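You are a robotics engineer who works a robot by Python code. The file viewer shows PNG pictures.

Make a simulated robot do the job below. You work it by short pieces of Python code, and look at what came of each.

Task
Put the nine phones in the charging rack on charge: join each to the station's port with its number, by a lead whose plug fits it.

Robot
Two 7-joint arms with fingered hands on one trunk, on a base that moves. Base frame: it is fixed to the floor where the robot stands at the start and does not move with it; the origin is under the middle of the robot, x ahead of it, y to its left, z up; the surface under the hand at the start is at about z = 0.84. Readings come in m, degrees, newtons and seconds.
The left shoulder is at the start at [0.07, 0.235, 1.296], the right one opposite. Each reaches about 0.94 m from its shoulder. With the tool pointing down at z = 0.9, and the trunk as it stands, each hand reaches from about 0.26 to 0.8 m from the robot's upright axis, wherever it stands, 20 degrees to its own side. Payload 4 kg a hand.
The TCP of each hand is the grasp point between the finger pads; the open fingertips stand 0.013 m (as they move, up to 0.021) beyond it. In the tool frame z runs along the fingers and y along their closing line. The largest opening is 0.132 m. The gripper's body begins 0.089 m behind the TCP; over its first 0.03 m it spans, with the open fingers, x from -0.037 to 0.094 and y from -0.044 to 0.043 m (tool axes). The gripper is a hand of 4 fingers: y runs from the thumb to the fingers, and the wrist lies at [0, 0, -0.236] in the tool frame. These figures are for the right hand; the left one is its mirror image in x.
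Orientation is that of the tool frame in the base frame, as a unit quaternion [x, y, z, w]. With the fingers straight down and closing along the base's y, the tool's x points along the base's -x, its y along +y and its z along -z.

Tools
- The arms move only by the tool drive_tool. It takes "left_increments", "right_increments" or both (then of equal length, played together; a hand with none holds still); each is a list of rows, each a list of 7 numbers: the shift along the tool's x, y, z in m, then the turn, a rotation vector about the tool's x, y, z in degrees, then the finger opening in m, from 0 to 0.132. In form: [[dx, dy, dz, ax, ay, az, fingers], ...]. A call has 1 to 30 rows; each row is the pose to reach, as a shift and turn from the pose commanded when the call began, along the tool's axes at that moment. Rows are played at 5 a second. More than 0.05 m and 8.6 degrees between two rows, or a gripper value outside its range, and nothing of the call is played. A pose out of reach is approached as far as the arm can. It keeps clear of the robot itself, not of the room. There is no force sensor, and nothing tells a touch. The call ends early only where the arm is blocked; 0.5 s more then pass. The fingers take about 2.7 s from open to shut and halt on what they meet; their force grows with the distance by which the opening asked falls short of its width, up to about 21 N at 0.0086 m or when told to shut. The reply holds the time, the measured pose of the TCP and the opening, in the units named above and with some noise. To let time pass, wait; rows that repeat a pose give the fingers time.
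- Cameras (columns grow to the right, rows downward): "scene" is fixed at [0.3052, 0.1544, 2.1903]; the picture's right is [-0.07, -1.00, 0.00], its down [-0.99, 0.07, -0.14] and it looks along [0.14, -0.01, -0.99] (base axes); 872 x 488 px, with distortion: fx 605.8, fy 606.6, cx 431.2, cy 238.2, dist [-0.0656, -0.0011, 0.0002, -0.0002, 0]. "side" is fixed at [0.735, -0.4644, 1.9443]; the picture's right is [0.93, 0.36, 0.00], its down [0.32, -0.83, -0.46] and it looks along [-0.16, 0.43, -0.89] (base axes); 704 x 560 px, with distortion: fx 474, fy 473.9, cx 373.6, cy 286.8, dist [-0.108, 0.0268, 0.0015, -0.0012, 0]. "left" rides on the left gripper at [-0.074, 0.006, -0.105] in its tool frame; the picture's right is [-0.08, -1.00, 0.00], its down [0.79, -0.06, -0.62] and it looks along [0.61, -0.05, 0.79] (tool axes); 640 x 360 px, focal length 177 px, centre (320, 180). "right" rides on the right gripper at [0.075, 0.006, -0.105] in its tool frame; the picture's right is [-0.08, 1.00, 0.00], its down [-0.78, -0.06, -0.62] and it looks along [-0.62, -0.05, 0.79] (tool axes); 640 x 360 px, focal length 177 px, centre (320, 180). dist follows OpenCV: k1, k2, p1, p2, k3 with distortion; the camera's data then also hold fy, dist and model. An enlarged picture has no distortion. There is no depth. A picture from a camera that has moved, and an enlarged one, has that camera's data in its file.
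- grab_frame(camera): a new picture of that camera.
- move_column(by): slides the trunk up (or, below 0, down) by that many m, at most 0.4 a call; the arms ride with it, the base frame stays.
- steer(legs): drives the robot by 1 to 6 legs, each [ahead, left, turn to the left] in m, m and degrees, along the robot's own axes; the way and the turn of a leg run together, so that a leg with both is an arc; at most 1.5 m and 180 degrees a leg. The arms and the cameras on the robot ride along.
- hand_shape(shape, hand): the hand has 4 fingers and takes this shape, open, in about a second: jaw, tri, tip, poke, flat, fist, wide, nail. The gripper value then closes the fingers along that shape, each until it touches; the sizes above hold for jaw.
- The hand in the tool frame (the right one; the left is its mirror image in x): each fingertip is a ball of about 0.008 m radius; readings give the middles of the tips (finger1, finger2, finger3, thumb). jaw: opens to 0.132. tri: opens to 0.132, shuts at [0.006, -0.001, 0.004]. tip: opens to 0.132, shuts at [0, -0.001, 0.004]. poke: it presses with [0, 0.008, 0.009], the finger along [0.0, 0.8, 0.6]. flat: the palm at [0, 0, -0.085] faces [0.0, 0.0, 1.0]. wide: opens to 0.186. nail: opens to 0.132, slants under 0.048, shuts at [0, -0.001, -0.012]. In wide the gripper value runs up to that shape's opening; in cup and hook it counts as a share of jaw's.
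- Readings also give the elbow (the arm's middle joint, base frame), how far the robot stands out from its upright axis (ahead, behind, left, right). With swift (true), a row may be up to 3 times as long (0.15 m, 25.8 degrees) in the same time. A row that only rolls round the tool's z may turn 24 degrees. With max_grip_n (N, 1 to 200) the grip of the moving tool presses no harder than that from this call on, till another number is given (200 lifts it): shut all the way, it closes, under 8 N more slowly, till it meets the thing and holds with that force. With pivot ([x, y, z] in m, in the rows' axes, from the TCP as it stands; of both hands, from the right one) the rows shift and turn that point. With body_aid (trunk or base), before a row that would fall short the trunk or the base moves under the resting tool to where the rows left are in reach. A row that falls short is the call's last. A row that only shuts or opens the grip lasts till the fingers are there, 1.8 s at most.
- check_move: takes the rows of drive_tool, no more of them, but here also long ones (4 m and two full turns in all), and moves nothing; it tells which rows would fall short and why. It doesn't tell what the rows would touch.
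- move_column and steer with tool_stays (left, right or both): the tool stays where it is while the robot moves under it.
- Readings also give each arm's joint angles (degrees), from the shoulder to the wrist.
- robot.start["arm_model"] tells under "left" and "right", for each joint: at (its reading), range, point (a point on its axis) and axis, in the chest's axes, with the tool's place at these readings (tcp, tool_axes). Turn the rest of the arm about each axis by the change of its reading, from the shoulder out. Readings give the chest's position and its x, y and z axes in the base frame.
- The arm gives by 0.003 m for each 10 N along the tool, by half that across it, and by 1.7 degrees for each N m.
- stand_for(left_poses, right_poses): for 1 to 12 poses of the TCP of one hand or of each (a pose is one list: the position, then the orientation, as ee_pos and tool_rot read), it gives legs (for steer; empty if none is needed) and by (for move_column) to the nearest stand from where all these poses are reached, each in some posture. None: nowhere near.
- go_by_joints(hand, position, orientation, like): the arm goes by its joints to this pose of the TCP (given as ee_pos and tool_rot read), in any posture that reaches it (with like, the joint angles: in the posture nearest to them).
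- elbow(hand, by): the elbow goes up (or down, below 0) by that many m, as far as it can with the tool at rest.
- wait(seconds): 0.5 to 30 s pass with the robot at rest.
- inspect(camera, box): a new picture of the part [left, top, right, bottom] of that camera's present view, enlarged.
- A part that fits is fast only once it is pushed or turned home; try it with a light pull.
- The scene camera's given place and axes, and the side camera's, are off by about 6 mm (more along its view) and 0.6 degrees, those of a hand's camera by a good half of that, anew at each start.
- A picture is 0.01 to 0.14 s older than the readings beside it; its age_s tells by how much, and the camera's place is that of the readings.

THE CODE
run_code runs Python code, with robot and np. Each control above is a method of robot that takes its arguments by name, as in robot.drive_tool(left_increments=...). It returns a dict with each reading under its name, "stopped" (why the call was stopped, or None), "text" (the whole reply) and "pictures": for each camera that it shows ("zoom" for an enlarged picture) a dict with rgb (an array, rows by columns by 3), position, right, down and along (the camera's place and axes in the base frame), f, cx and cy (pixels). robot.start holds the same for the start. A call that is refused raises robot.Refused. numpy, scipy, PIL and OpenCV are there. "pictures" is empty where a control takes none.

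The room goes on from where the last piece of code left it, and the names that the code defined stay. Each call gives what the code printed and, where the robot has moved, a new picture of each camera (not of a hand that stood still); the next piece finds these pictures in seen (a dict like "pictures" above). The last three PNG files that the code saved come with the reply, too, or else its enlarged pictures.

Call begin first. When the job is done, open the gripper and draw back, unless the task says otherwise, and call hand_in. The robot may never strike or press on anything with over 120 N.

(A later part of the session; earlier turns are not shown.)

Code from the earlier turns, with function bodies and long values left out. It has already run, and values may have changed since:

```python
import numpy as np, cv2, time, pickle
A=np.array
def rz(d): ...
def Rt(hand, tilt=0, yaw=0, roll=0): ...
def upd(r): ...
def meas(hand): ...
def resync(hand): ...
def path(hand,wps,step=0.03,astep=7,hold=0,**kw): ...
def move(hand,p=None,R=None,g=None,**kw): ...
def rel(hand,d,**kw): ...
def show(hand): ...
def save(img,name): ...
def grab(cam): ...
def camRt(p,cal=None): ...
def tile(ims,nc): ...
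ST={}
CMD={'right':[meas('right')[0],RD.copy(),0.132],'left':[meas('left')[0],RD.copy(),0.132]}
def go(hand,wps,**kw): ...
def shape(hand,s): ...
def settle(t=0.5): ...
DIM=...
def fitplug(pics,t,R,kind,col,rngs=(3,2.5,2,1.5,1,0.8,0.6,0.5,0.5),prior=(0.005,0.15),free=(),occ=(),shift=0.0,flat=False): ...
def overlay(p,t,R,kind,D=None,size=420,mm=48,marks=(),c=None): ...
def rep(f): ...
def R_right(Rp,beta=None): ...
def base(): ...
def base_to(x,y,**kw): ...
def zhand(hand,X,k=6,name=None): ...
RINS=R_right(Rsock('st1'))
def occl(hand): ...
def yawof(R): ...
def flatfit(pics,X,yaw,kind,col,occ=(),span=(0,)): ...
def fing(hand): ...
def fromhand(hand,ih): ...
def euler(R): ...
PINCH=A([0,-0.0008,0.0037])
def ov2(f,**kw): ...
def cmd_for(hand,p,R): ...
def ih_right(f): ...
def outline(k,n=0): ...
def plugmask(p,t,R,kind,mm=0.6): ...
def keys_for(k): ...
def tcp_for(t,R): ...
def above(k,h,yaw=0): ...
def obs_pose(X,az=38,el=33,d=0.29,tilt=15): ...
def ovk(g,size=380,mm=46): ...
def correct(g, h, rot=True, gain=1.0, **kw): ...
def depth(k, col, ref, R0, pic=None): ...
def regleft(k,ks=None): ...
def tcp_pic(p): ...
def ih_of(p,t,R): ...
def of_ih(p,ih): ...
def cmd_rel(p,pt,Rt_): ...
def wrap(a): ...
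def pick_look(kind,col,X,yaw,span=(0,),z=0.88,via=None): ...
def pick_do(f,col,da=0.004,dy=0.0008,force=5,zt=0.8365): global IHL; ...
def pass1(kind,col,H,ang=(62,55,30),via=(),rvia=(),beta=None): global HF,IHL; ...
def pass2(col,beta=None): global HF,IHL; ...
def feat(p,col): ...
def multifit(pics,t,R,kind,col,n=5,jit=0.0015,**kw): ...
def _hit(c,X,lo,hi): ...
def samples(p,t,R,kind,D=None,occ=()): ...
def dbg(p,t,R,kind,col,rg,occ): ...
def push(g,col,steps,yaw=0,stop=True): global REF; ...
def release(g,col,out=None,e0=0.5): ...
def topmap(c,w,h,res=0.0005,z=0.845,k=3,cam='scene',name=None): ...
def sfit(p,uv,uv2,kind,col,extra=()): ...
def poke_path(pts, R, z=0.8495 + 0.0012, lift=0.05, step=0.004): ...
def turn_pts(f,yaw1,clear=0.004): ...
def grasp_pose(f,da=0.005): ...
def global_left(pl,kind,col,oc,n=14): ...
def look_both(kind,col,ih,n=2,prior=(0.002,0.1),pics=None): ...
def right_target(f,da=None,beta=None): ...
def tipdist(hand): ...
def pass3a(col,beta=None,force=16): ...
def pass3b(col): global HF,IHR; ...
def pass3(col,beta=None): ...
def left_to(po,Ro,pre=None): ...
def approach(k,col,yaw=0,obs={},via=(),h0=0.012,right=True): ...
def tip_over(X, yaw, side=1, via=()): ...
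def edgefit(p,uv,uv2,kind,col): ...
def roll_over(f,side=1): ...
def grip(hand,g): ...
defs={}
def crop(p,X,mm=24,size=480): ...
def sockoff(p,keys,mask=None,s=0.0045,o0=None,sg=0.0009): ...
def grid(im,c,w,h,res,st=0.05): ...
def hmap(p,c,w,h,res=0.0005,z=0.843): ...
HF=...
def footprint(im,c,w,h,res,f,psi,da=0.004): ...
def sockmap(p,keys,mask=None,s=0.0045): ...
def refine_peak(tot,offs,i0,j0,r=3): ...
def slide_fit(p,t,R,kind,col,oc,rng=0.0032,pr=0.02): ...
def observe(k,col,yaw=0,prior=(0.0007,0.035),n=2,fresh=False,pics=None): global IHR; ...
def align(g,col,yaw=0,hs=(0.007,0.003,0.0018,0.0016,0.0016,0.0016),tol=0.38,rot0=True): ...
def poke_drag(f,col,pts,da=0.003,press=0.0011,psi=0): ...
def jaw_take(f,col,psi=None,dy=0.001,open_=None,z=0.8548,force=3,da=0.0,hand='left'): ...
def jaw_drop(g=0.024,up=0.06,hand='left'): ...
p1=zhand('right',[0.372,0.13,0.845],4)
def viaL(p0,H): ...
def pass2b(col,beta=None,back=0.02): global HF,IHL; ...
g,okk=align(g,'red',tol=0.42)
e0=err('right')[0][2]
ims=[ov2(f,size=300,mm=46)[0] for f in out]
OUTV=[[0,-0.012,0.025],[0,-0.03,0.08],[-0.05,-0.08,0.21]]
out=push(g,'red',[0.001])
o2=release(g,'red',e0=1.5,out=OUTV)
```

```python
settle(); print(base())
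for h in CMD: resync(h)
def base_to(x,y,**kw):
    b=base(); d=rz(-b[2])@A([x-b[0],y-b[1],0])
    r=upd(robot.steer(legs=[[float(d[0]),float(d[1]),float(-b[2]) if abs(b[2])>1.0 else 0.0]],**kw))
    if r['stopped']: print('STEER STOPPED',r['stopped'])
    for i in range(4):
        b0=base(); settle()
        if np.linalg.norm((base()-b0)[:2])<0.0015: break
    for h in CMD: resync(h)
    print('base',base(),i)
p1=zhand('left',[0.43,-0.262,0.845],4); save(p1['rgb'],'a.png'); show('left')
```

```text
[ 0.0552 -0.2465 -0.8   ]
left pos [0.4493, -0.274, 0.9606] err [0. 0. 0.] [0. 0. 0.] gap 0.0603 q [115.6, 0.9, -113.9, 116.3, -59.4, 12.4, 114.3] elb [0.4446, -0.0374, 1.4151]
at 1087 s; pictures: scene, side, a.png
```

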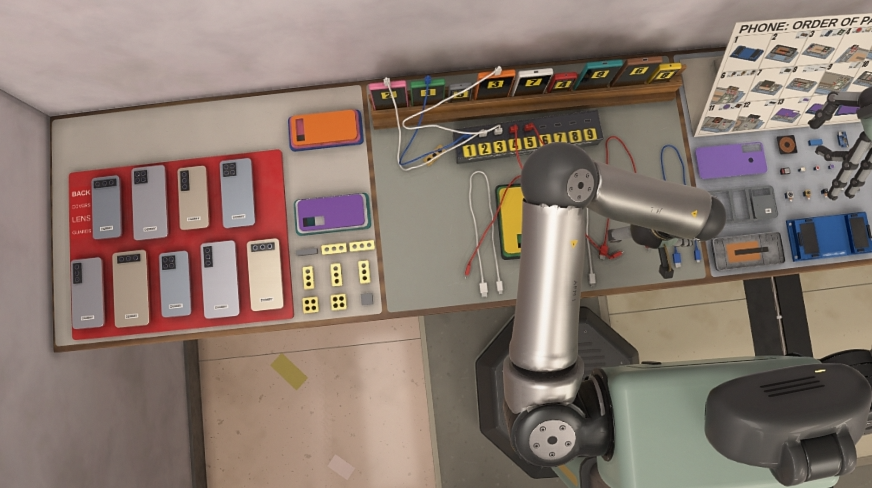

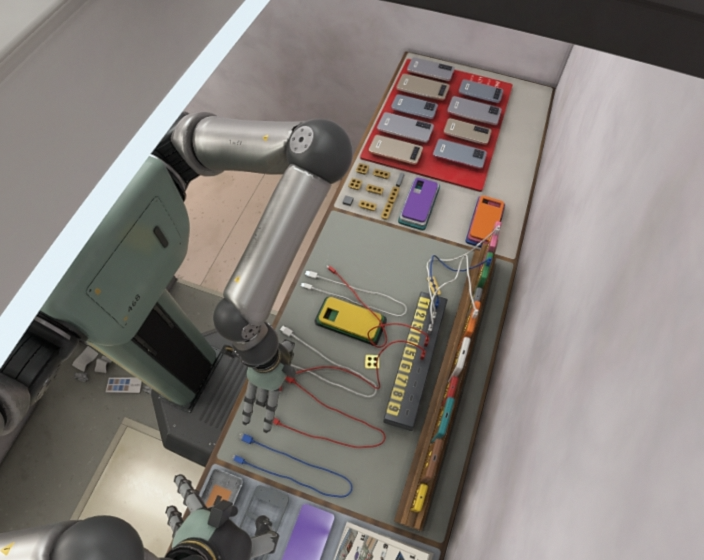

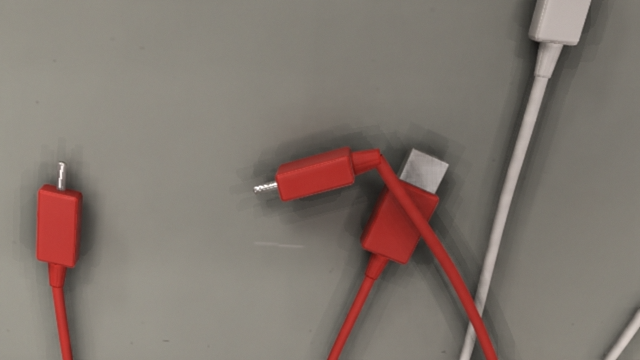

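```python
fe=edgefit(p1,(312,168),(258,187),'P','red'); save(overlay(p1,fe['t'],fe['R'],'P',size=400,mm=60),'b.png')
go('left',[([0.48,-0.18,1.06],Rt('left',0,0)),([0.49,-0.02,1.10],Rt('left',0,0))])
yw=yawof(fe['R']); Rg=Rt('right',0,wrap(yw-180)); X=fe['t0']
grip('right',0.018)
go('right',[([0.50,-0.36,1.08],Rt('right',0,95)),(np.r_[X[:2],0.95],Rg),(np.r_[X[:2],0.885],Rg)])
pr=zhand('right',X,4); f2=multifit([pr],X,fe['R'],'P','red',n=3,prior=(0.0015,0.06),occ=occl('right')); c=camRt(pr)[1]; h=0.841+0.00565
X2=c+(f2['t']-c)*(h-c[2])/(f2['t'][2]-c[2]); print(f2['t'],X2,rep(f2),ST['r']['right_fingertips'])
save(overlay(pr,f2['t'],f2['R'],'P',size=400,mm=80),'a.png')
```

```text
[ 0.4294 -0.2641  0.847 ] [ 0.4295 -0.264   0.8467] -69.3971707695258 good 87/108 rms 0.09 sd [0.22 0.07 0.91 0.63 0.37 1.01]
[ 0.4269 -0.2654  0.8507] [ 0.4261 -0.2632  0.8467] good 80/89 rms 0.09 sd [0.2  0.53 1.19 0.58 0.2  1.19] [[0.0234, 0.1016, -0.0103], [0.0002, 0.0167, 0.0044], [-0.0232, 0.098, -0.008], [-0.0002, -0.0187, 0.003]]
at 1097 s; pictures: scene, right, left, side, b.png, a.png
```

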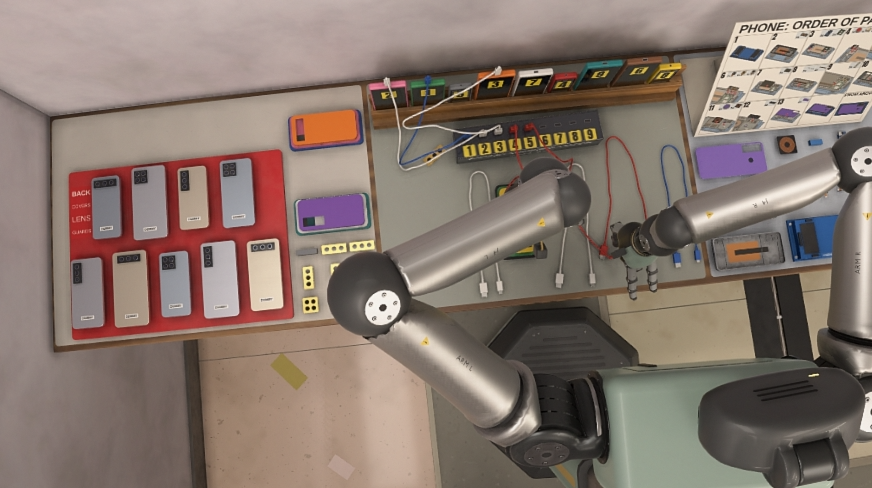

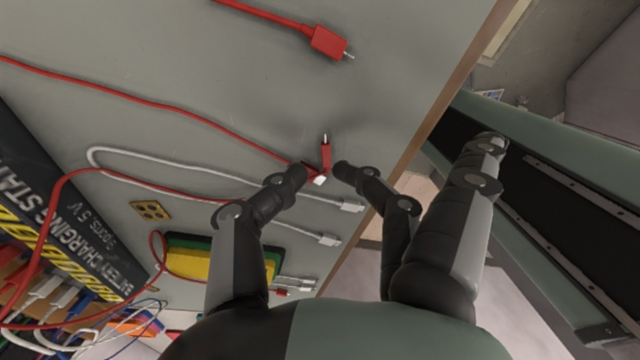

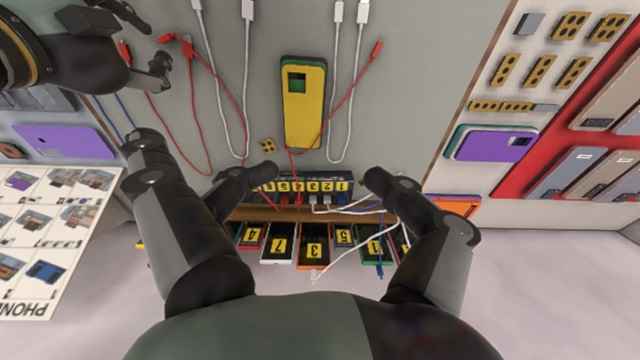

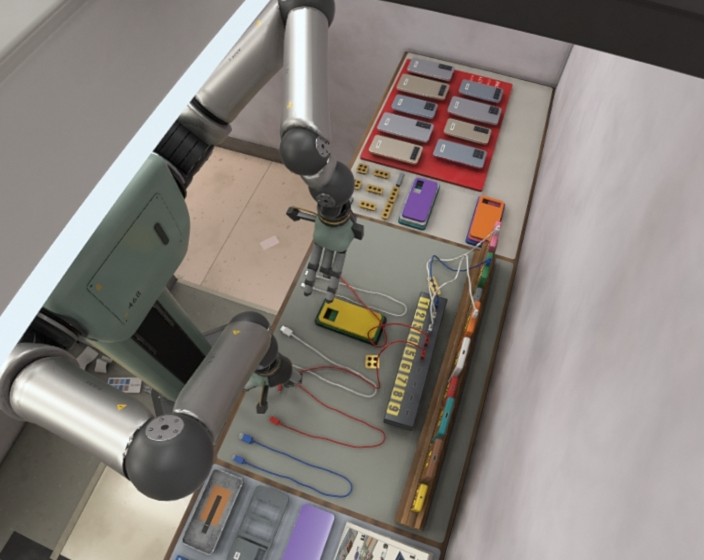

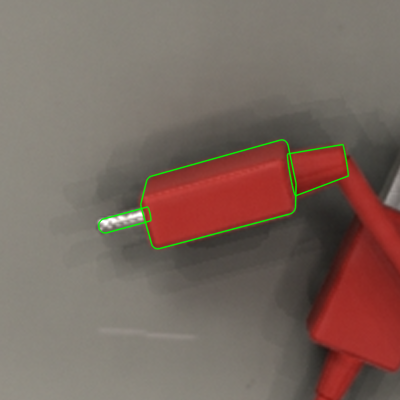

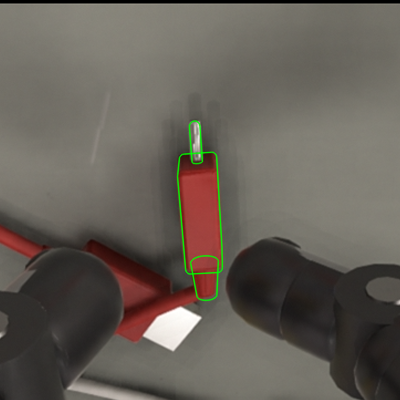

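```python
pc,_=cmd_rel(pr,X2+Rg[:,1]*0.001+f2['R'][:,0]*0.002,Rg)
path('right',[([pc[0],pc[1],0.868],Rg),([pc[0],pc[1],0.8543],Rg)],step=0.006); print(fing('right'))
move('right',g=0.0,hold=3,max_grip_n=4); print(fing('right'))
go('right',[([pc[0]-0.006,pc[1]-0.008,0.8565],Rt('right',0,95)),([0.408,-0.283,0.8565],Rt('right',0,45)),([0.394,-0.287,0.8565],Rt('right',0,-5)),([0.394,-0.287,0.8545],None)],step=0.006,astep=6)
pa=zhand('right',[0.40,-0.285,0.848],3)
jaw_drop(0.026,0.05,hand='right'); go('right',[([0.42,-0.29,0.93],Rt('right',0,0))])
pr=zhand('right',[0.40,-0.28,0.845],3); save(tile([pa['rgb'],pr['rgb']],1),'a.png')
```

```text
pos [0.426, -0.2646, 0.8538] f2 [0.0002, 0.0167, 0.0044] th [-0.0005, -0.0177, 0.0021] gap 0.0189
pos [0.4251, -0.2642, 0.8534] f2 [0.0006, 0.008, 0.0051] th [-0.0002, -0.0133, 0.0031] gap 0.0066
at 1111 s; pictures: scene, right, side, a.png
```

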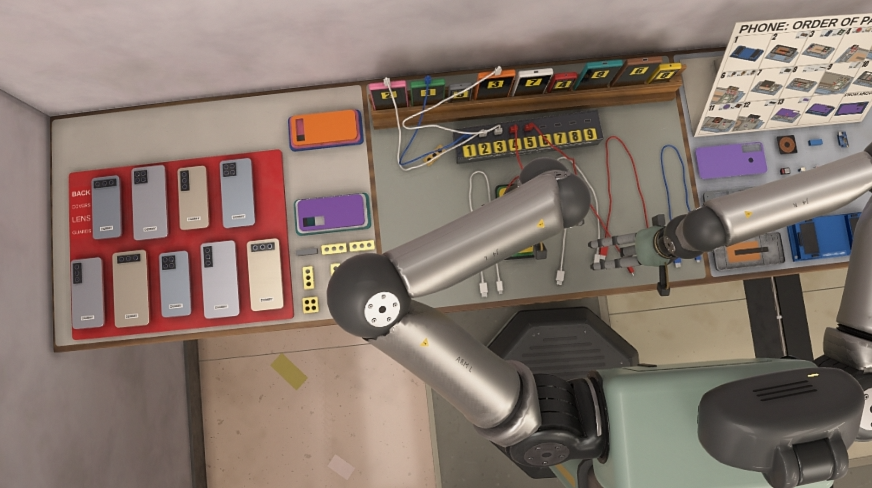

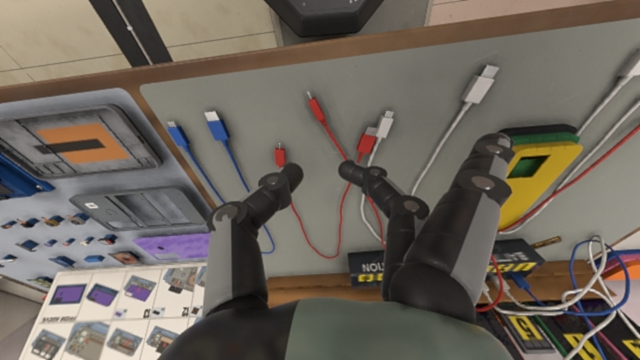

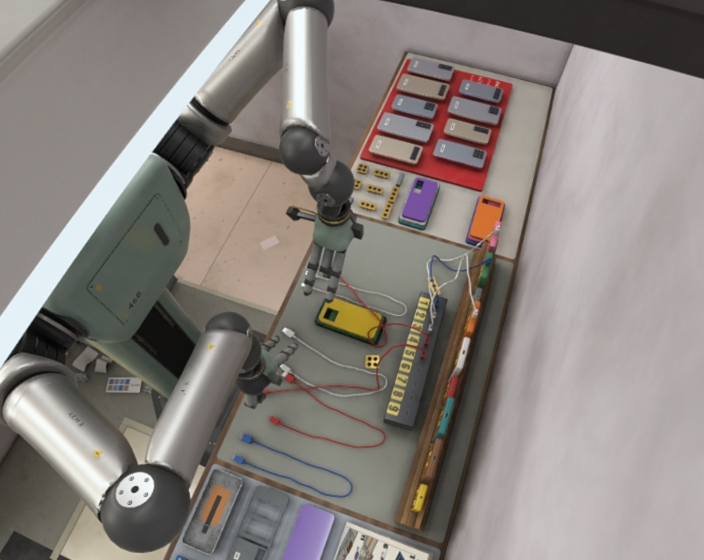

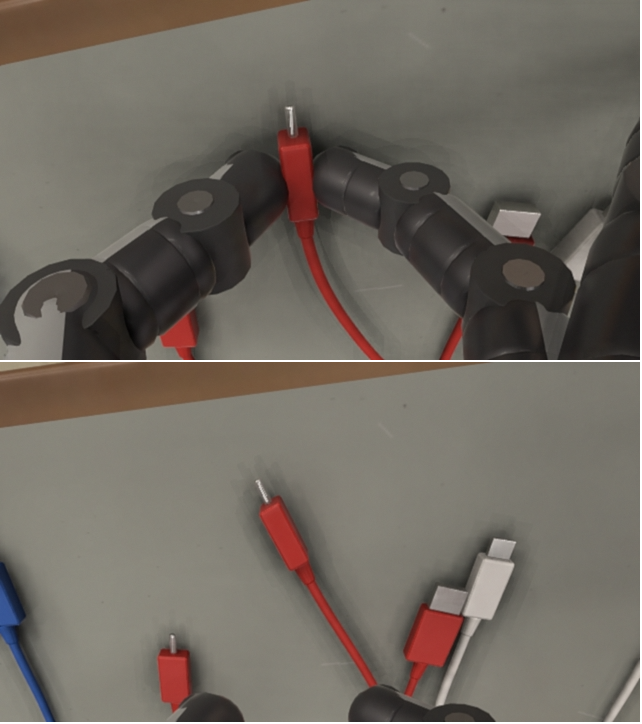

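```python
fe=edgefit(pr,(283,535-362),(260,483-362),'P','red')
go('right',[([0.50,-0.40,1.08],Rt('right',0,50)),([0.58,-0.50,1.20],RINS)]); grip('right',0.024)
X=fe['t0']; yw=yawof(fe['R']); Rg=Rt('left',0,wrap(yw-180))
go('left',[([0.45,-0.20,1.03],Rt('left',0,5)),(np.r_[X[:2],0.95],Rg),(np.r_[X[:2],0.89],Rg)])
pl=zhand('left',X,4); f=multifit([pl],X,fe['R'],'P','red',n=3,prior=(0.0015,0.06),occ=occl('left')); c=camRt(pl)[1]; h=0.841+0.00565
f['t0']=c+(f['t']-c)*(h-c[2])/(f['t'][2]-c[2]); f['pics']=[pl]; print(f['t'],f['t0'],rep(f),yawof(f['R']))
p=roll_over(f,1); save(tile([overlay(pl,f['t'],f['R'],'P',size=360,mm=80),p['rgb']],2),'a.png')
```

```text
[ 0.3965 -0.2912  0.8463] [ 0.3964 -0.2912  0.8467] -156.56403187924022 good 82/98 rms 0.06 sd [0.25 0.08 1.08 0.67 0.36 1.48]
[ 0.3966 -0.29    0.8482] [ 0.3972 -0.2897  0.8467] good 82/94 rms 0.07 sd [0.37 0.24 1.11 0.55 0.19 1.05] -156.56394665160815
pos [0.3951, -0.2844, 0.8655] f2 [-0.0007, 0.0108, -0.0325] th [0.0003, 0.0004, 0.0029] gap 0.0001
at 1131 s; pictures: scene, right, left, side, a.png
```

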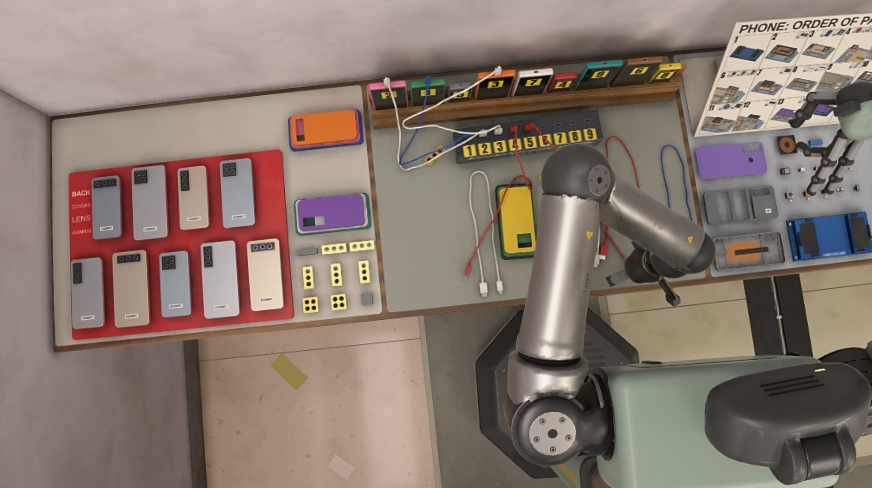

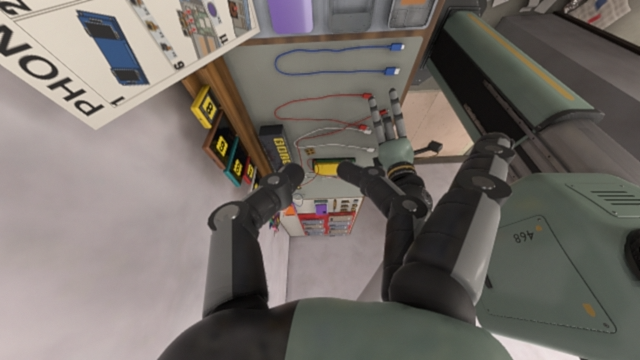

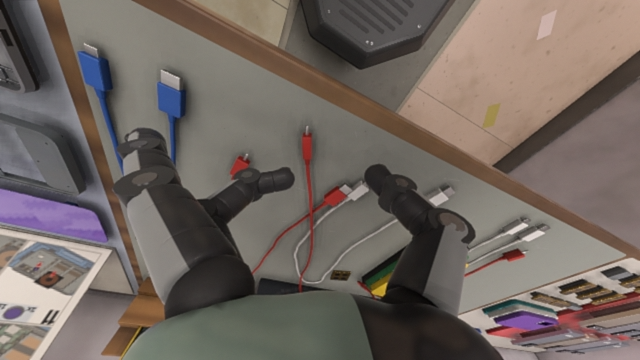

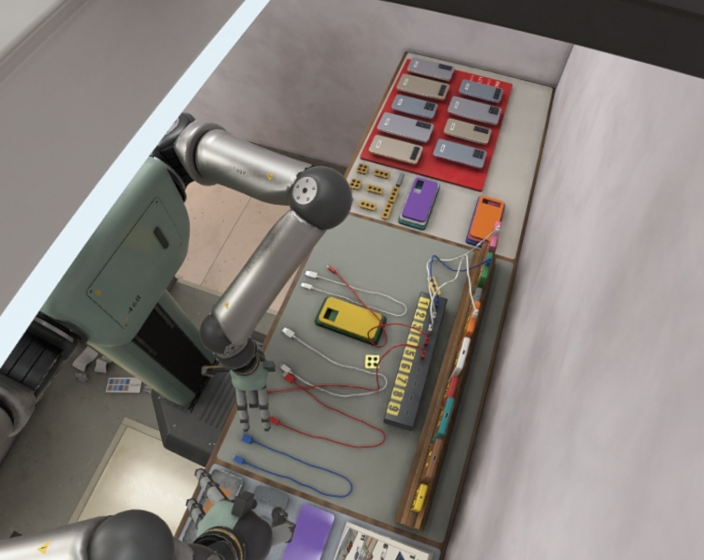

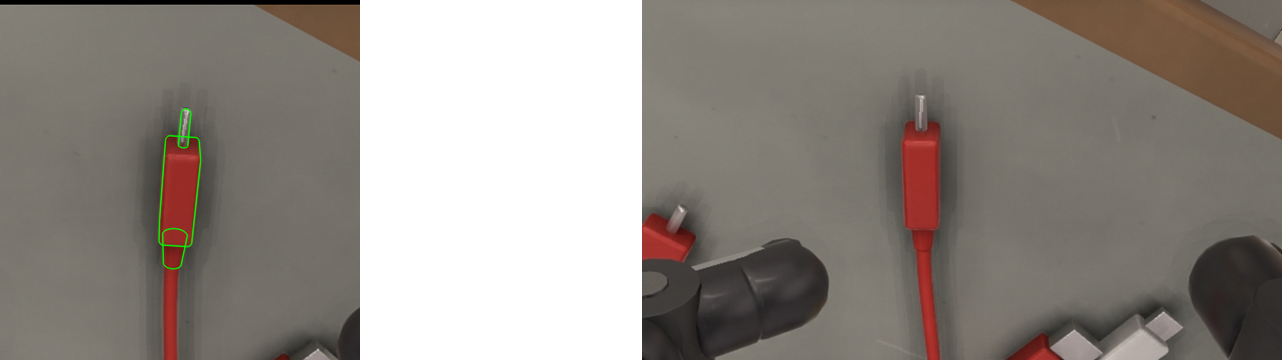

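```python
def servo2(hand,p,n=3,tol=0.0007,ax=(1,1,1),gain=0.8):
    for i in range(n):
        e=(A(p)-meas(hand)[0])*A(ax)
        if np.linalg.norm(e)<tol: break
        move(hand,CMD[hand][0]+e*gain)
    return (A(p)-meas(hand)[0])*1000
def roll_over(f,side=1,g=0.022):
    yaw=yawof(f['R']); Rg=Rt('left',0,wrap(yaw-180)); y=-Rg[:,1]*side; top_=0.841+DIM[f['kind']]['W']/1000
    c=f['t0']+y*0.0015-Rg[:,1]*0.0005; c[2]=top_+0.0114
    pc,_=cmd_rel(f['pics'][0],c,Rg); rel('left',[0,0,0.02]); shape('left','poke')
    go('left',[(np.r_[pc[:2],c[2]+0.02],Rg),(np.r_[pc[:2],c[2]+0.005],Rg)],step=0.012,hold=2); print(servo2('left',c+[0,0,0.004]))
    for i in range(5):
        dz=meas('left')[0][2]-c[2]
        rel('left',[0,0,-min(0.003,max(0.001,dz+0.0003))],step=0.002); th=ST['r']['left_fingertips'][3]
        if meas('left')[0][2]<c[2]-0.0003 or th[2]<0.0018: break
    print(c,fing('left')); P=CMD['left'][0].copy()
    path('left',[(P+y*0.013-[0,0,0.0008],Rg)],step=0.002); path('left',[(P+y*0.013+[0,0,0.04],Rg)],step=0.01)
    shape('left','nail'); move('left',np.r_[P[:2]+y[:2]*0.008,0.885]); grip('left',g)
    return zhand('left',f['t0']+y*0.008,4)
pl=zhand('left',f['t0'],4); f=multifit([pl],f['t0'],f['R'],'P','red',n=3,prior=(0.0015,0.06),occ=occl('left')); c=camRt(pl)[1]
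f['t0']=c+(f['t']-c)*(h-c[2])/(f['t'][2]-c[2]); f['pics']=[pl]; print(f['t'],f['t0'],rep(f),yawof(f['R']))
p=roll_over(f,1); save(p['rgb'],'a.png')
```

```text
[ 0.3971 -0.2911  0.8479] [ 0.3977 -0.2909  0.8467] good 83/91 rms 0.07 sd [0.45 0.14 1.06 0.55 0.17 1.05] -154.05090064977077
[ 0.1566 -0.5056 -0.3   ]
[ 0.3969 -0.2891  0.8637] pos [0.3974, -0.2912, 0.8641] f2 [0.0006, 0.011, -0.0328] th [0.0002, 0.0026, 0.0016] gap 0.0
at 1147 s; pictures: scene, left, side, a.png
```

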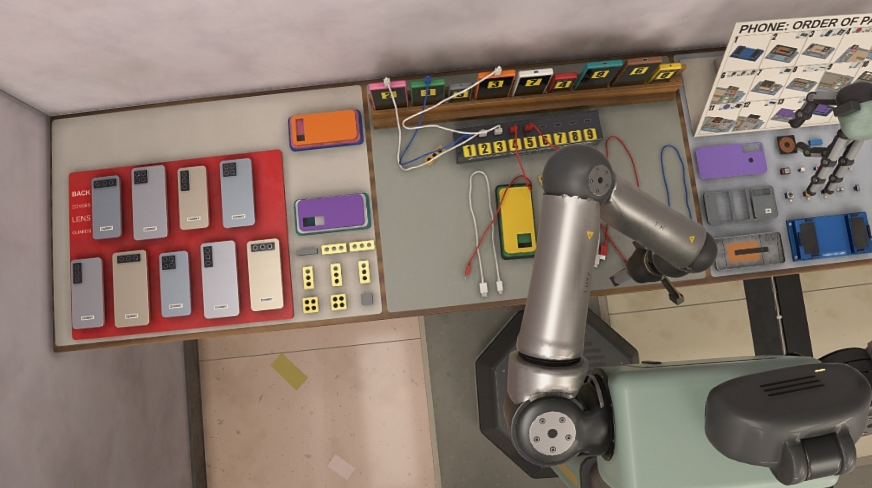

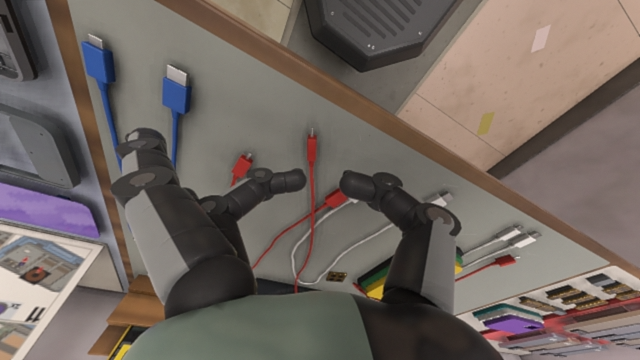

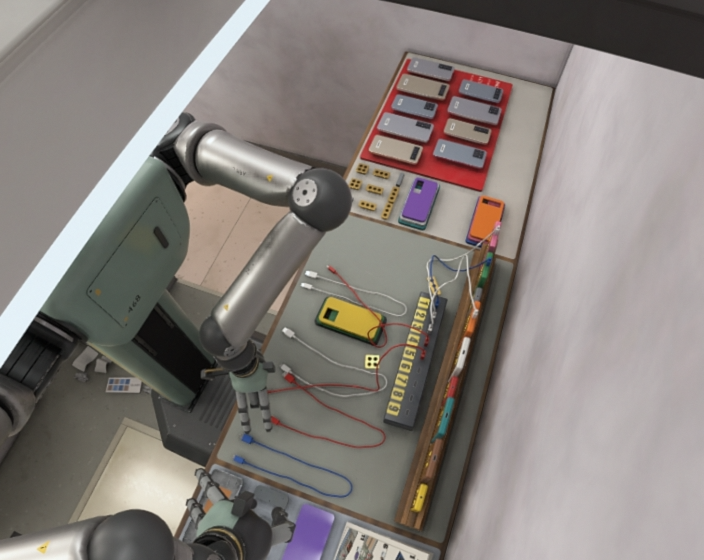

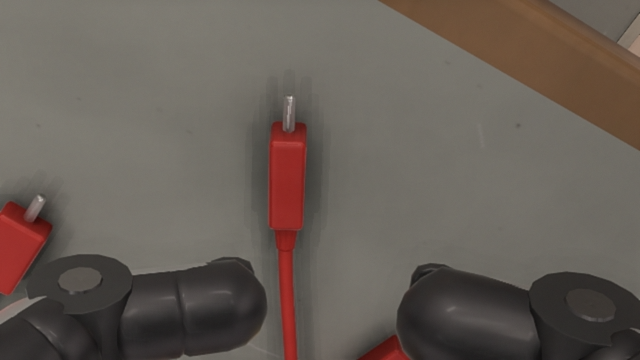

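```python
def edge_refit(f,col):
    kind=f['kind']; h=0.841+DIM[kind]['W']/2000
    pl=zhand('left',f['t0'],4); f=multifit([pl],f['t0'],f['R'],kind,col,n=3,prior=(0.0015,0.06),occ=occl('left')); c=camRt(pl)[1]
    f['t0']=c+(f['t']-c)*(h-c[2])/(f['t'][2]-c[2]); f['pics']=[pl]; print(f['t'],f['t0'],rep(f),yawof(f['R'])); return f
def roll_over(f,side=1,g=0.022,dist=0.016):
    yaw=yawof(f['R']); Rg=Rt('left',0,wrap(yaw-180)); y=-Rg[:,1]*side; top_=0.841+DIM[f['kind']]['W']/1000
    c=f['t0']+y*0.001-Rg[:,1]*0.0005; c[2]=top_+0.0114; ims=[]
    pc,_=cmd_rel(f['pics'][0],c,Rg); rel('left',[0,0,0.02]); shape('left','poke')
    go('left',[(np.r_[pc[:2],c[2]+0.02],Rg),(np.r_[pc[:2],c[2]+0.005],Rg)],step=0.012,hold=2); print(servo2('left',c+[0,0,0.004]))
    for i in range(5):
        dz=meas('left')[0][2]-c[2]
        rel('left',[0,0,-min(0.003,max(0.001,dz+0.0003))],step=0.002); th=ST['r']['left_fingertips'][3]
        if meas('left')[0][2]<c[2]-0.0003 or th[2]<0.0018: break
    print(c,fing('left')); P=CMD['left'][0].copy(); ims.append(crop(zhand('left',f['t0'],6),f['t0'],50,300))
    for s in(0.5,1):
        path('left',[(P+y*dist*s-[0,0,0.002*s],Rg)],step=0.002); ims.append(crop(zhand('left',f['t0'],6),f['t0'],50,300))
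    path('left',[(P+y*dist+[0,0,0.04],Rg)],step=0.01)
    shape('left','nail'); move('left',np.r_[P[:2]+y[:2]*0.008,0.885]); grip('left',g)
    p=zhand('left',f['t0']+y*0.008,4); ims.append(crop(p,f['t0'],50,300)); return p,ims
f=edge_refit(f,'red')
p,ims=roll_over(f,-1); save(tile(ims,4),'a.png')
```

```text
[ 0.396  -0.2923  0.8495] [ 0.3974 -0.2917  0.8467] good 84/89 rms 0.07 sd [0.32 0.14 0.79 0.57 0.19 0.94] -152.9631984373633
[ 0.235  -0.3248  0.7   ]
[ 0.3976 -0.2921  0.8637] pos [0.398, -0.2911, 0.8635] f2 [-0.0007, 0.0108, -0.0338] th [0.0, 0.0007, 0.003] gap 0.0001
at 1165 s; pictures: scene, left, side, a.png
```

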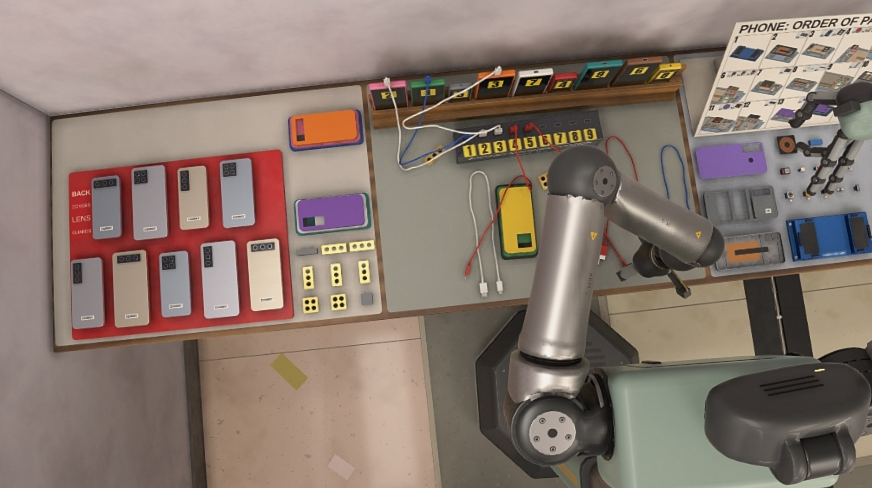

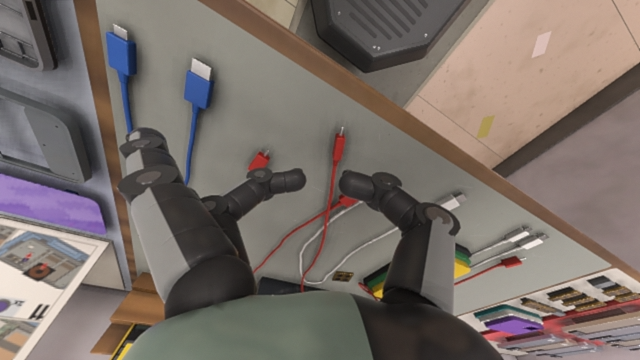

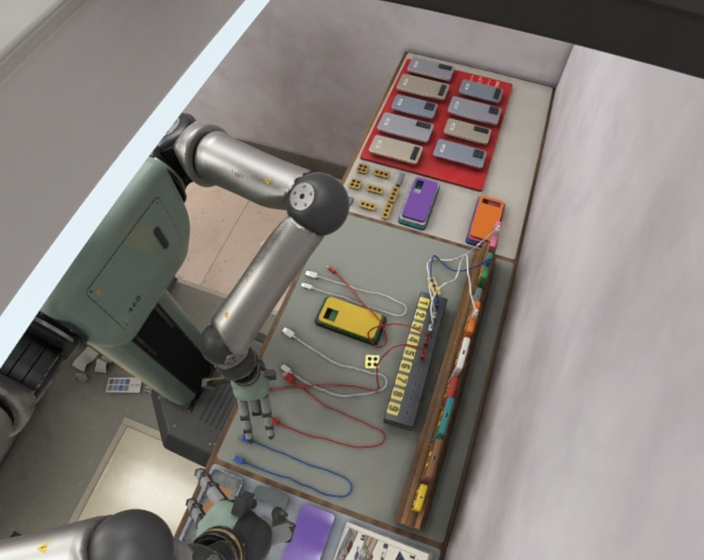

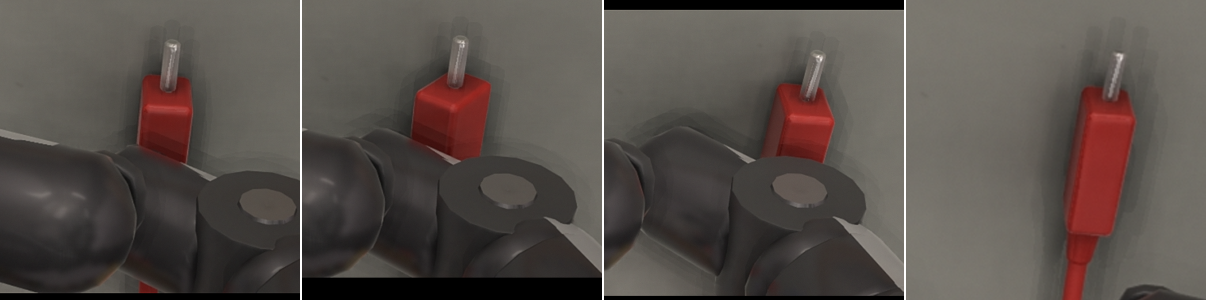

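```python
DP_FLAT=dict(DIM['P']); DP_EDGE=dict(DIM['P'],W=7.5,T=11.3)
f=edge_refit(f,'red'); X=f['t0']; yw=yawof(f['R'])
DIM['P']=DP_EDGE
grip('left',0.019)
pl=zhand('left',X,4); f=flatfit([pl],X,yw,'P','red',occ=occl('left')); f['pics']=[pl]; f['sh']=np.zeros((1,3)); print(f['t'],yawof(f['R']),rep(f))
pf=grab('left'); im=hmap(pf,[0.42,-0.31],0.32,0.2,res=0.0004); footprint(im,[0.42,-0.31],0.32,0.2,0.0004,f,wrap(yawof(f['R'])-180)); save(im,'a.png')
im=hmap(pf,[0.42,-0.31],0.32,0.2,res=0.0004); footprint(im,[0.42,-0.31],0.32,0.2,0.0004,f,12); save(im,'b.png')
```

```text
[ 0.3986 -0.2903  0.8466] [ 0.3986 -0.2903  0.8467] good 31/93 rms 0.08 sd [0.45 0.44 1.37 1.74 0.51 3.14] -154.86912435265424
[ 0.3979 -0.2909  0.8467] -154.87424361699215 good 23/93 rms 0.08 sd [0.28 0.18 0.3  0.17 0.17 0.58]
at 1166 s; pictures: scene, left, side, a.png, b.png
```

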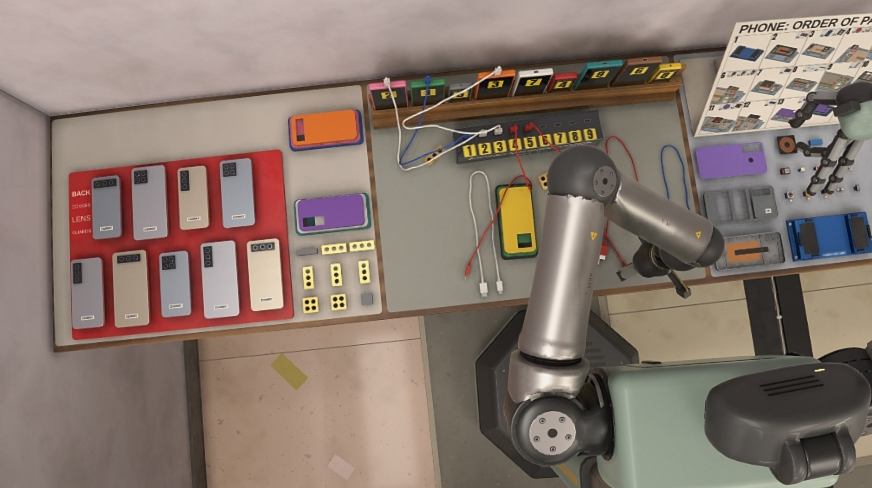

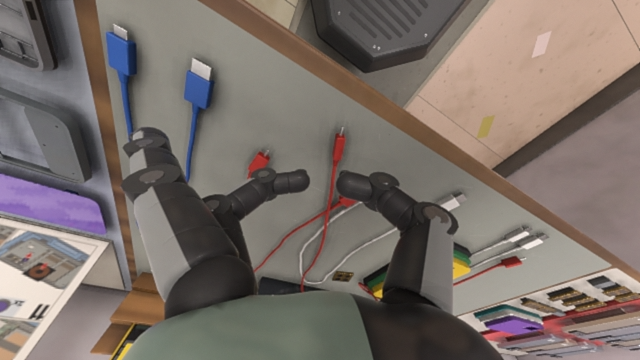

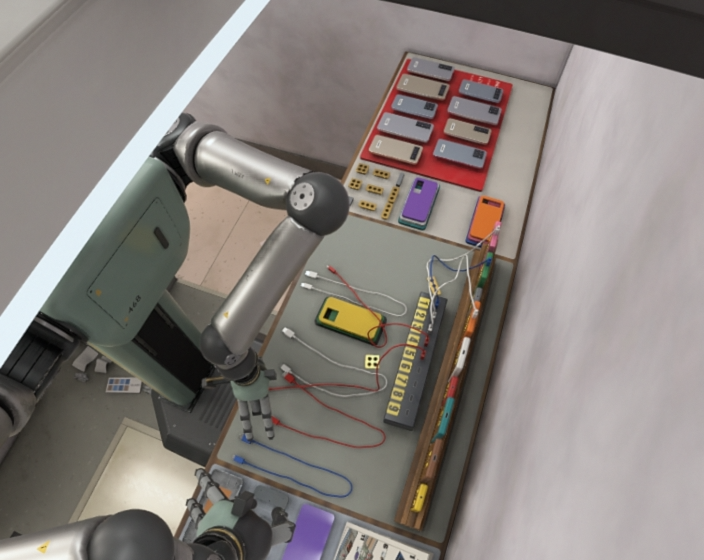

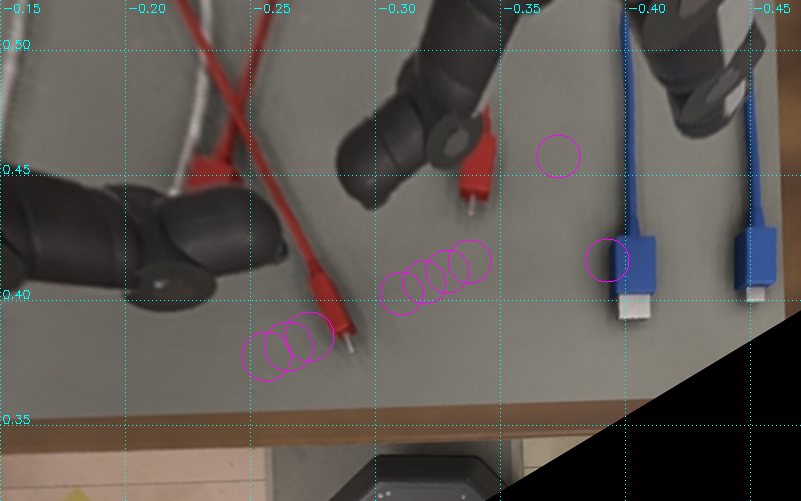

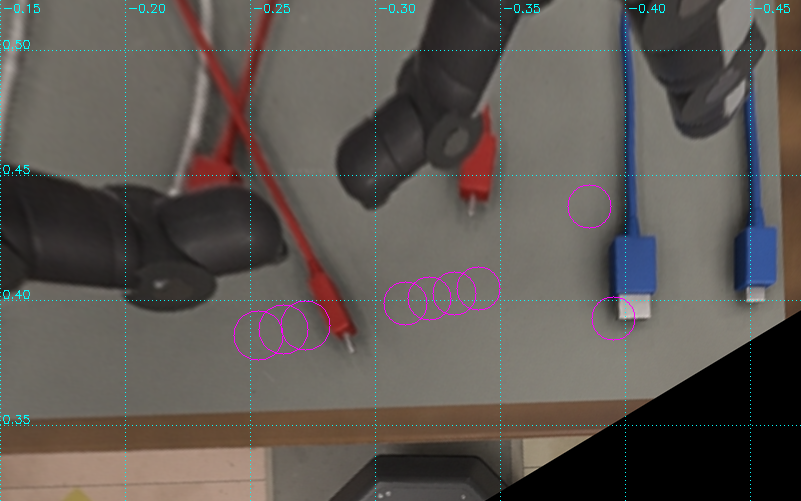

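```python
src='''
def pass3a(col,beta=None,force=16,da=-0.005):
    f=HF; pc,Rc_=right_target(f,da=da,beta=beta); RR=R_right(f['R'],beta); pm=f['t']+f['sh'][1]+f['R'][:,0]*da-RR@PINCH
    move('right',pc,Rc_,step=0.008); e=servo2('right',pm,n=3,tol=0.0009,gain=0.7); print('left over',RR.T@e)
    move('right',g=0.0,hold=2,max_grip_n=force); print(fing('right'))
    if not 0.0155<tipdist('right')<0.0275: raise RuntimeError('bad grip')
'''
open('lib31.py','w').write(src); exec(src); print(PINCH,defs['tcp_pic'][1])
pl=zhand('left',[0.398,-0.283,0.8467],4); f=flatfit([pl],[0.398,-0.283,0.8467],-154,'P','red',occ=occl('left')); f['pics']=[pl]; f['sh']=np.zeros((1,3)); print(f['t'],yawof(f['R']),rep(f))
if f['good']>0.7*f['n']:
    ims=pick_do(f,'red',zt=0.836); save(tile(ims,2),'a.png')
```

```text
[ 0.     -0.0008  0.0037] def tcp_pic(p):
    R=np.stack([p['right'],p['down'],p['along']],1); U,_,V=np.linalg.svd(R); R=U@V@EXT[p['cam']][1].T
    return A(p['position'])-R@EXT[p['cam']][0],R
[ 0.3957 -0.2844  0.8468] -155.49309249259449 good 56/92 rms 0.10 sd [0.1  0.11 0.29 0.17 0.17 0.2 ]
at 1166 s; pictures: 1703_zoom.png
```

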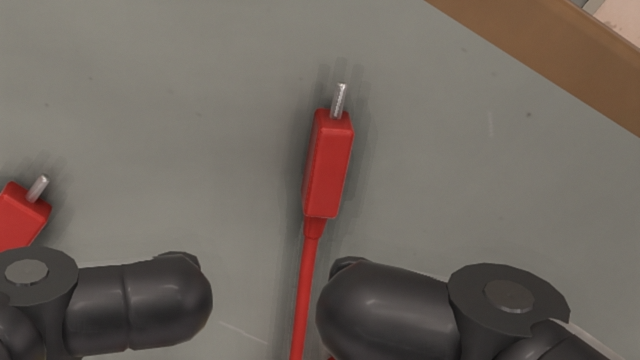

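```python
Rg=Rt('left',0,25); go('left',[([0.394,-0.2855,0.872],Rg)]); settle()
pl2=zhand('left',f['t'],6)
f1=flatfit([pl2],f['t'],-155,'P','red',occ=occl('left')); print(f1['t'],yawof(f1['R']),rep(f1))
f3=fitplug([pl,pl2],f1['t'],f1['R'],'P','red',occ=occl('left'),free=('W','T'),shift=0.001,prior=(0.002,0.1),rngs=(1,0.8,0.6,0.5,0.5)); print(f3['t'],euler(f3['R']),f3['D'],rep(f3))
save(tile([overlay(pl2,f1['t'],f1['R'],'P',size=400,mm=44),overlay(pl2,f3['t']+f3['sh'][1],f3['R'],'P',D=f3['D'],size=400,mm=44),overlay(pl,f3['t']+f3['sh'][0],f3['R'],'P',D=f3['D'],size=400,mm=44)],3),'a.png')
```

```text
[ 0.3945 -0.2846  0.8469] -155.77652834297513 good 76/91 rms 0.06 sd [0.13 0.08 0.29 0.16 0.17 0.16]
[ 0.3955 -0.2844  0.8462] [  -1.1    1.5 -155.6] {'L': 22, 'W': np.float64(7.739649687636158), 'T': np.float64(13.519468103677461), 'Ls': 8, 'Ws': 2, 'Ts': 2} good 169/193 rms 0.08 sd [0.78 0.74 1.33 0.47 1.15 0.18]
at 1167 s; pictures: scene, left, side, a.png
```

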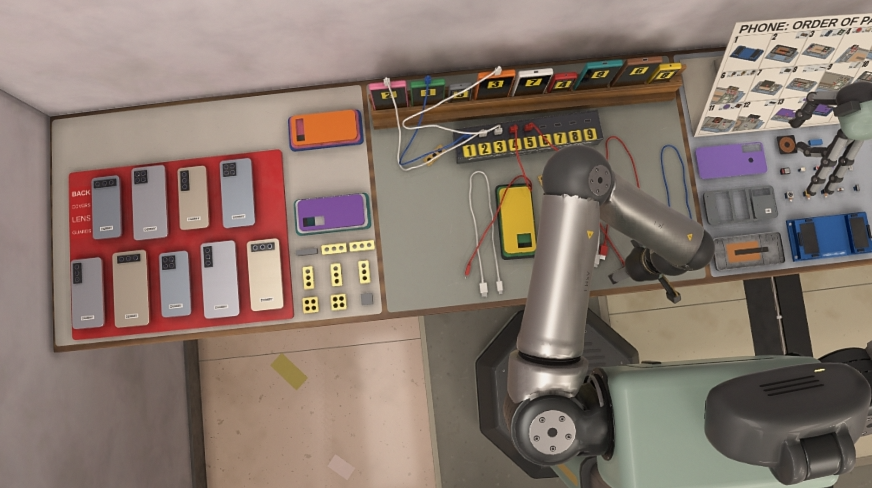

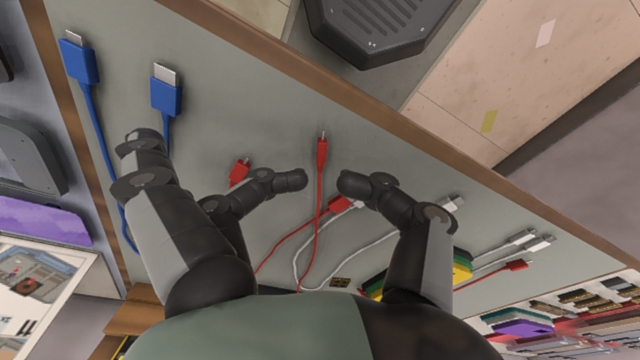

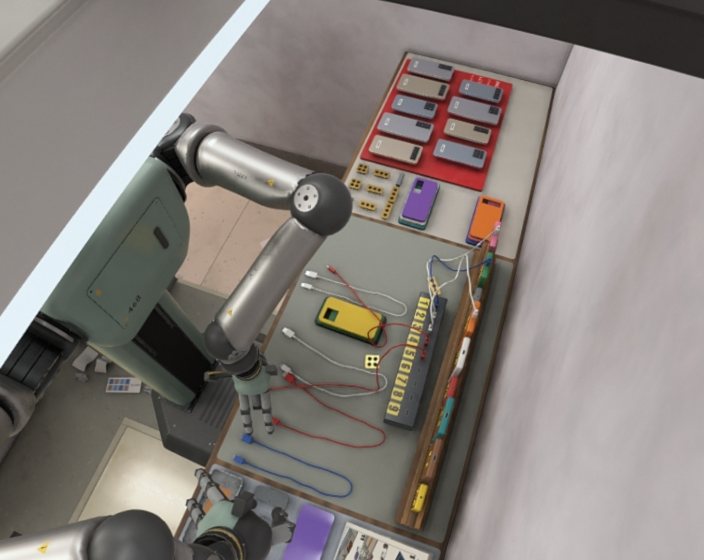

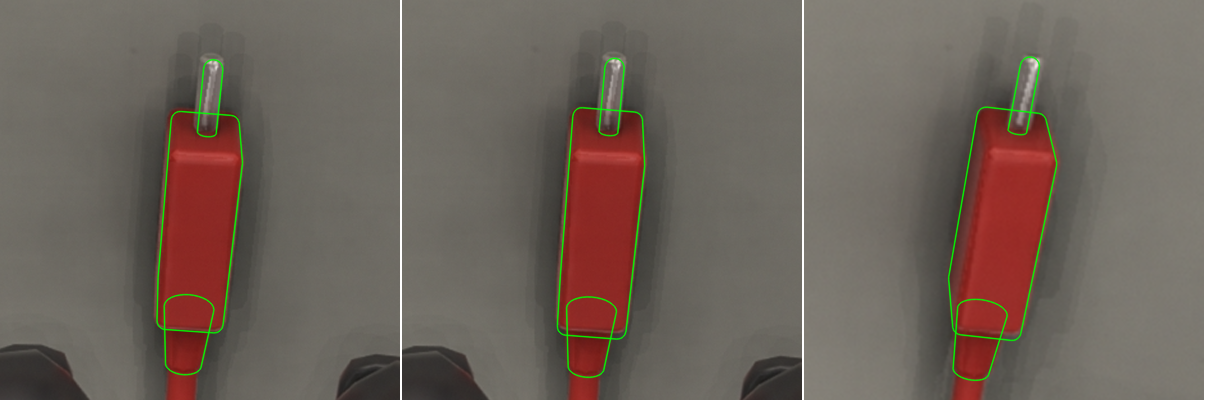

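```python
DP_EDGE.update(W=7.8,T=12.0,Ws=2.2,Ts=2.2,Ls=8.2); DP_FLAT.update(W=11.8,T=7.8,Ws=2.2,Ts=2.2,Ls=8.2)
f=flatfit([pl2],[0.3945,-0.2846,0.847],-155.7,'P','red',occ=occl('left')); f['pics']=[pl2]; f['sh']=np.zeros((1,3)); print(f['t'],yawof(f['R']),rep(f))
ims=pick_do(f,'red',zt=0.836); save(tile(ims,2),'a.png')
```

```text
[ 0.3946 -0.2846  0.8463] -155.16410853866924 good 81/93 rms 0.10 sd [0.14 0.09 0.29 0.16 0.17 0.18]
fine [-0.6832 -0.4376] good 79/91 rms 0.09 sd [0.16 0.09 0.28 0.16 0.17 0.19] zerr -0.8
pos [0.3915, -0.2884, 0.8378] f2 [0.0, 0.0172, -0.011] th [0.0003, -0.0188, -0.0134] gap 0.0191
pos [0.3903, -0.2889, 0.8503] f2 [0.0001, 0.0077, -0.0111] th [0.0001, -0.0138, -0.0124] gap 0.004
in hand [ 4.5171 -2.376  -9.5467] [-3.8 -3.2  0.4] good 64/81 rms 0.08 sd [0.41 0.23 0.65 0.76 0.85 0.27]
at 1172 s; pictures: scene, left, side, a.png
```

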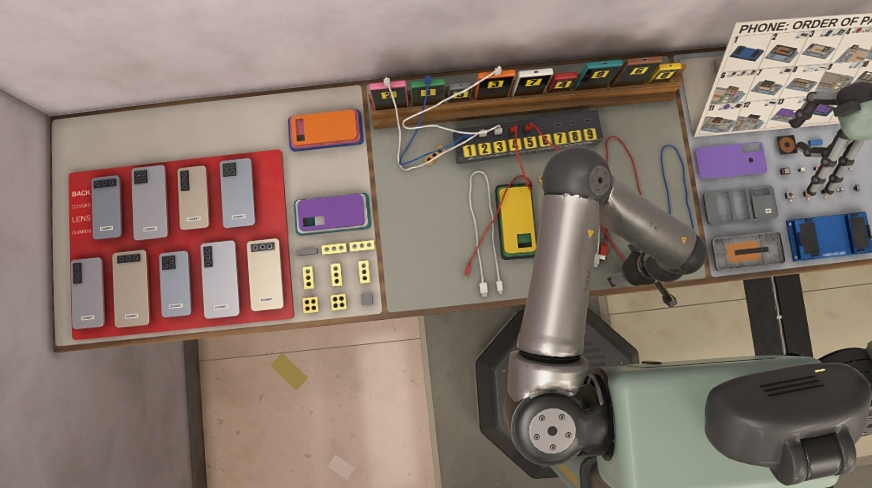

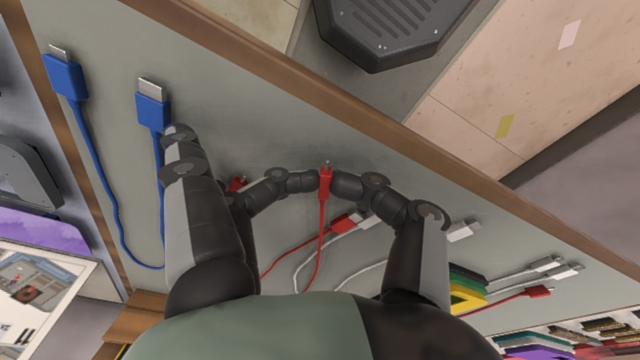

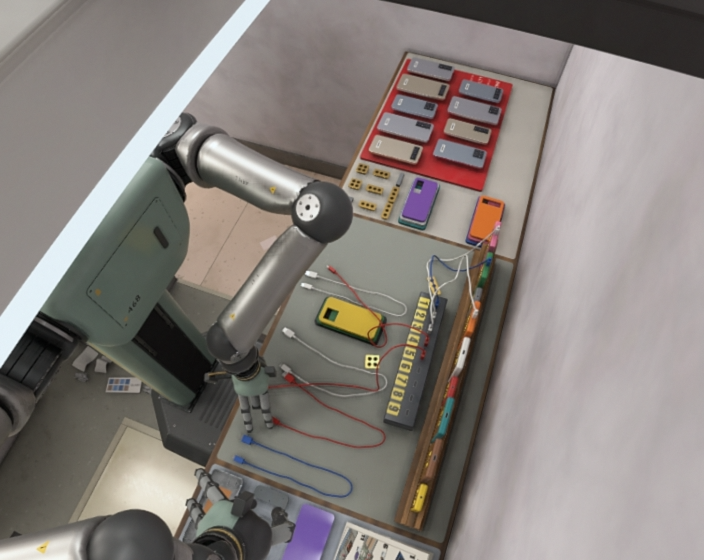

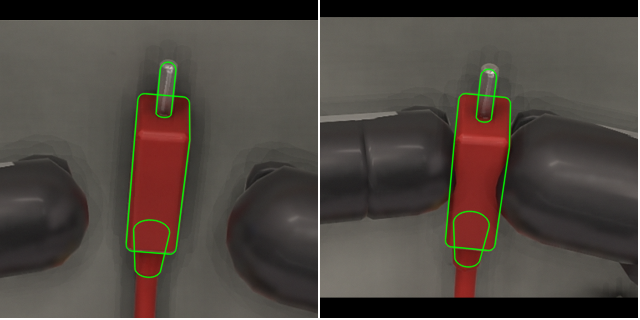

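```python
H=A([0.565,-0.165,1.16])
vl=viaL(CMD['left'][0],H); vl[0]=(vl[0][0],Rt('left',0,5))
ims=pass1('P','red',H,via=vl,rvia=[(H+[0,-0.24,0.04],RINS)])
ims+=pass2('red'); save(tile(ims,2),'a.png')
```

```text
pos [0.5685, -0.1647, 1.159] f2 [0.0001, 0.0077, -0.0111] th [0.0001, -0.0138, -0.0124] gap 0.004
good 101/124 rms 0.08 sd [0.57 0.67 0.66 0.52 0.41 0.26] [ 4.4194 -2.3674 -9.281 ] [-3.3 -6.5  0.2] [-0.0109  1.1931  0.3429]
good 98/117 rms 0.08 sd [0.58 0.68 0.63 0.57 0.32 0.24] [ 4.3125 -2.3765 -9.4863] [-3.  -6.1  0.2] [ 0.2776  0.2035 -0.4043]
to go [-0.2559  0.2112 21.7758] [-0.0975  0.1066  0.129 ]
at 1185 s; pictures: scene, right, left, side, a.png
```

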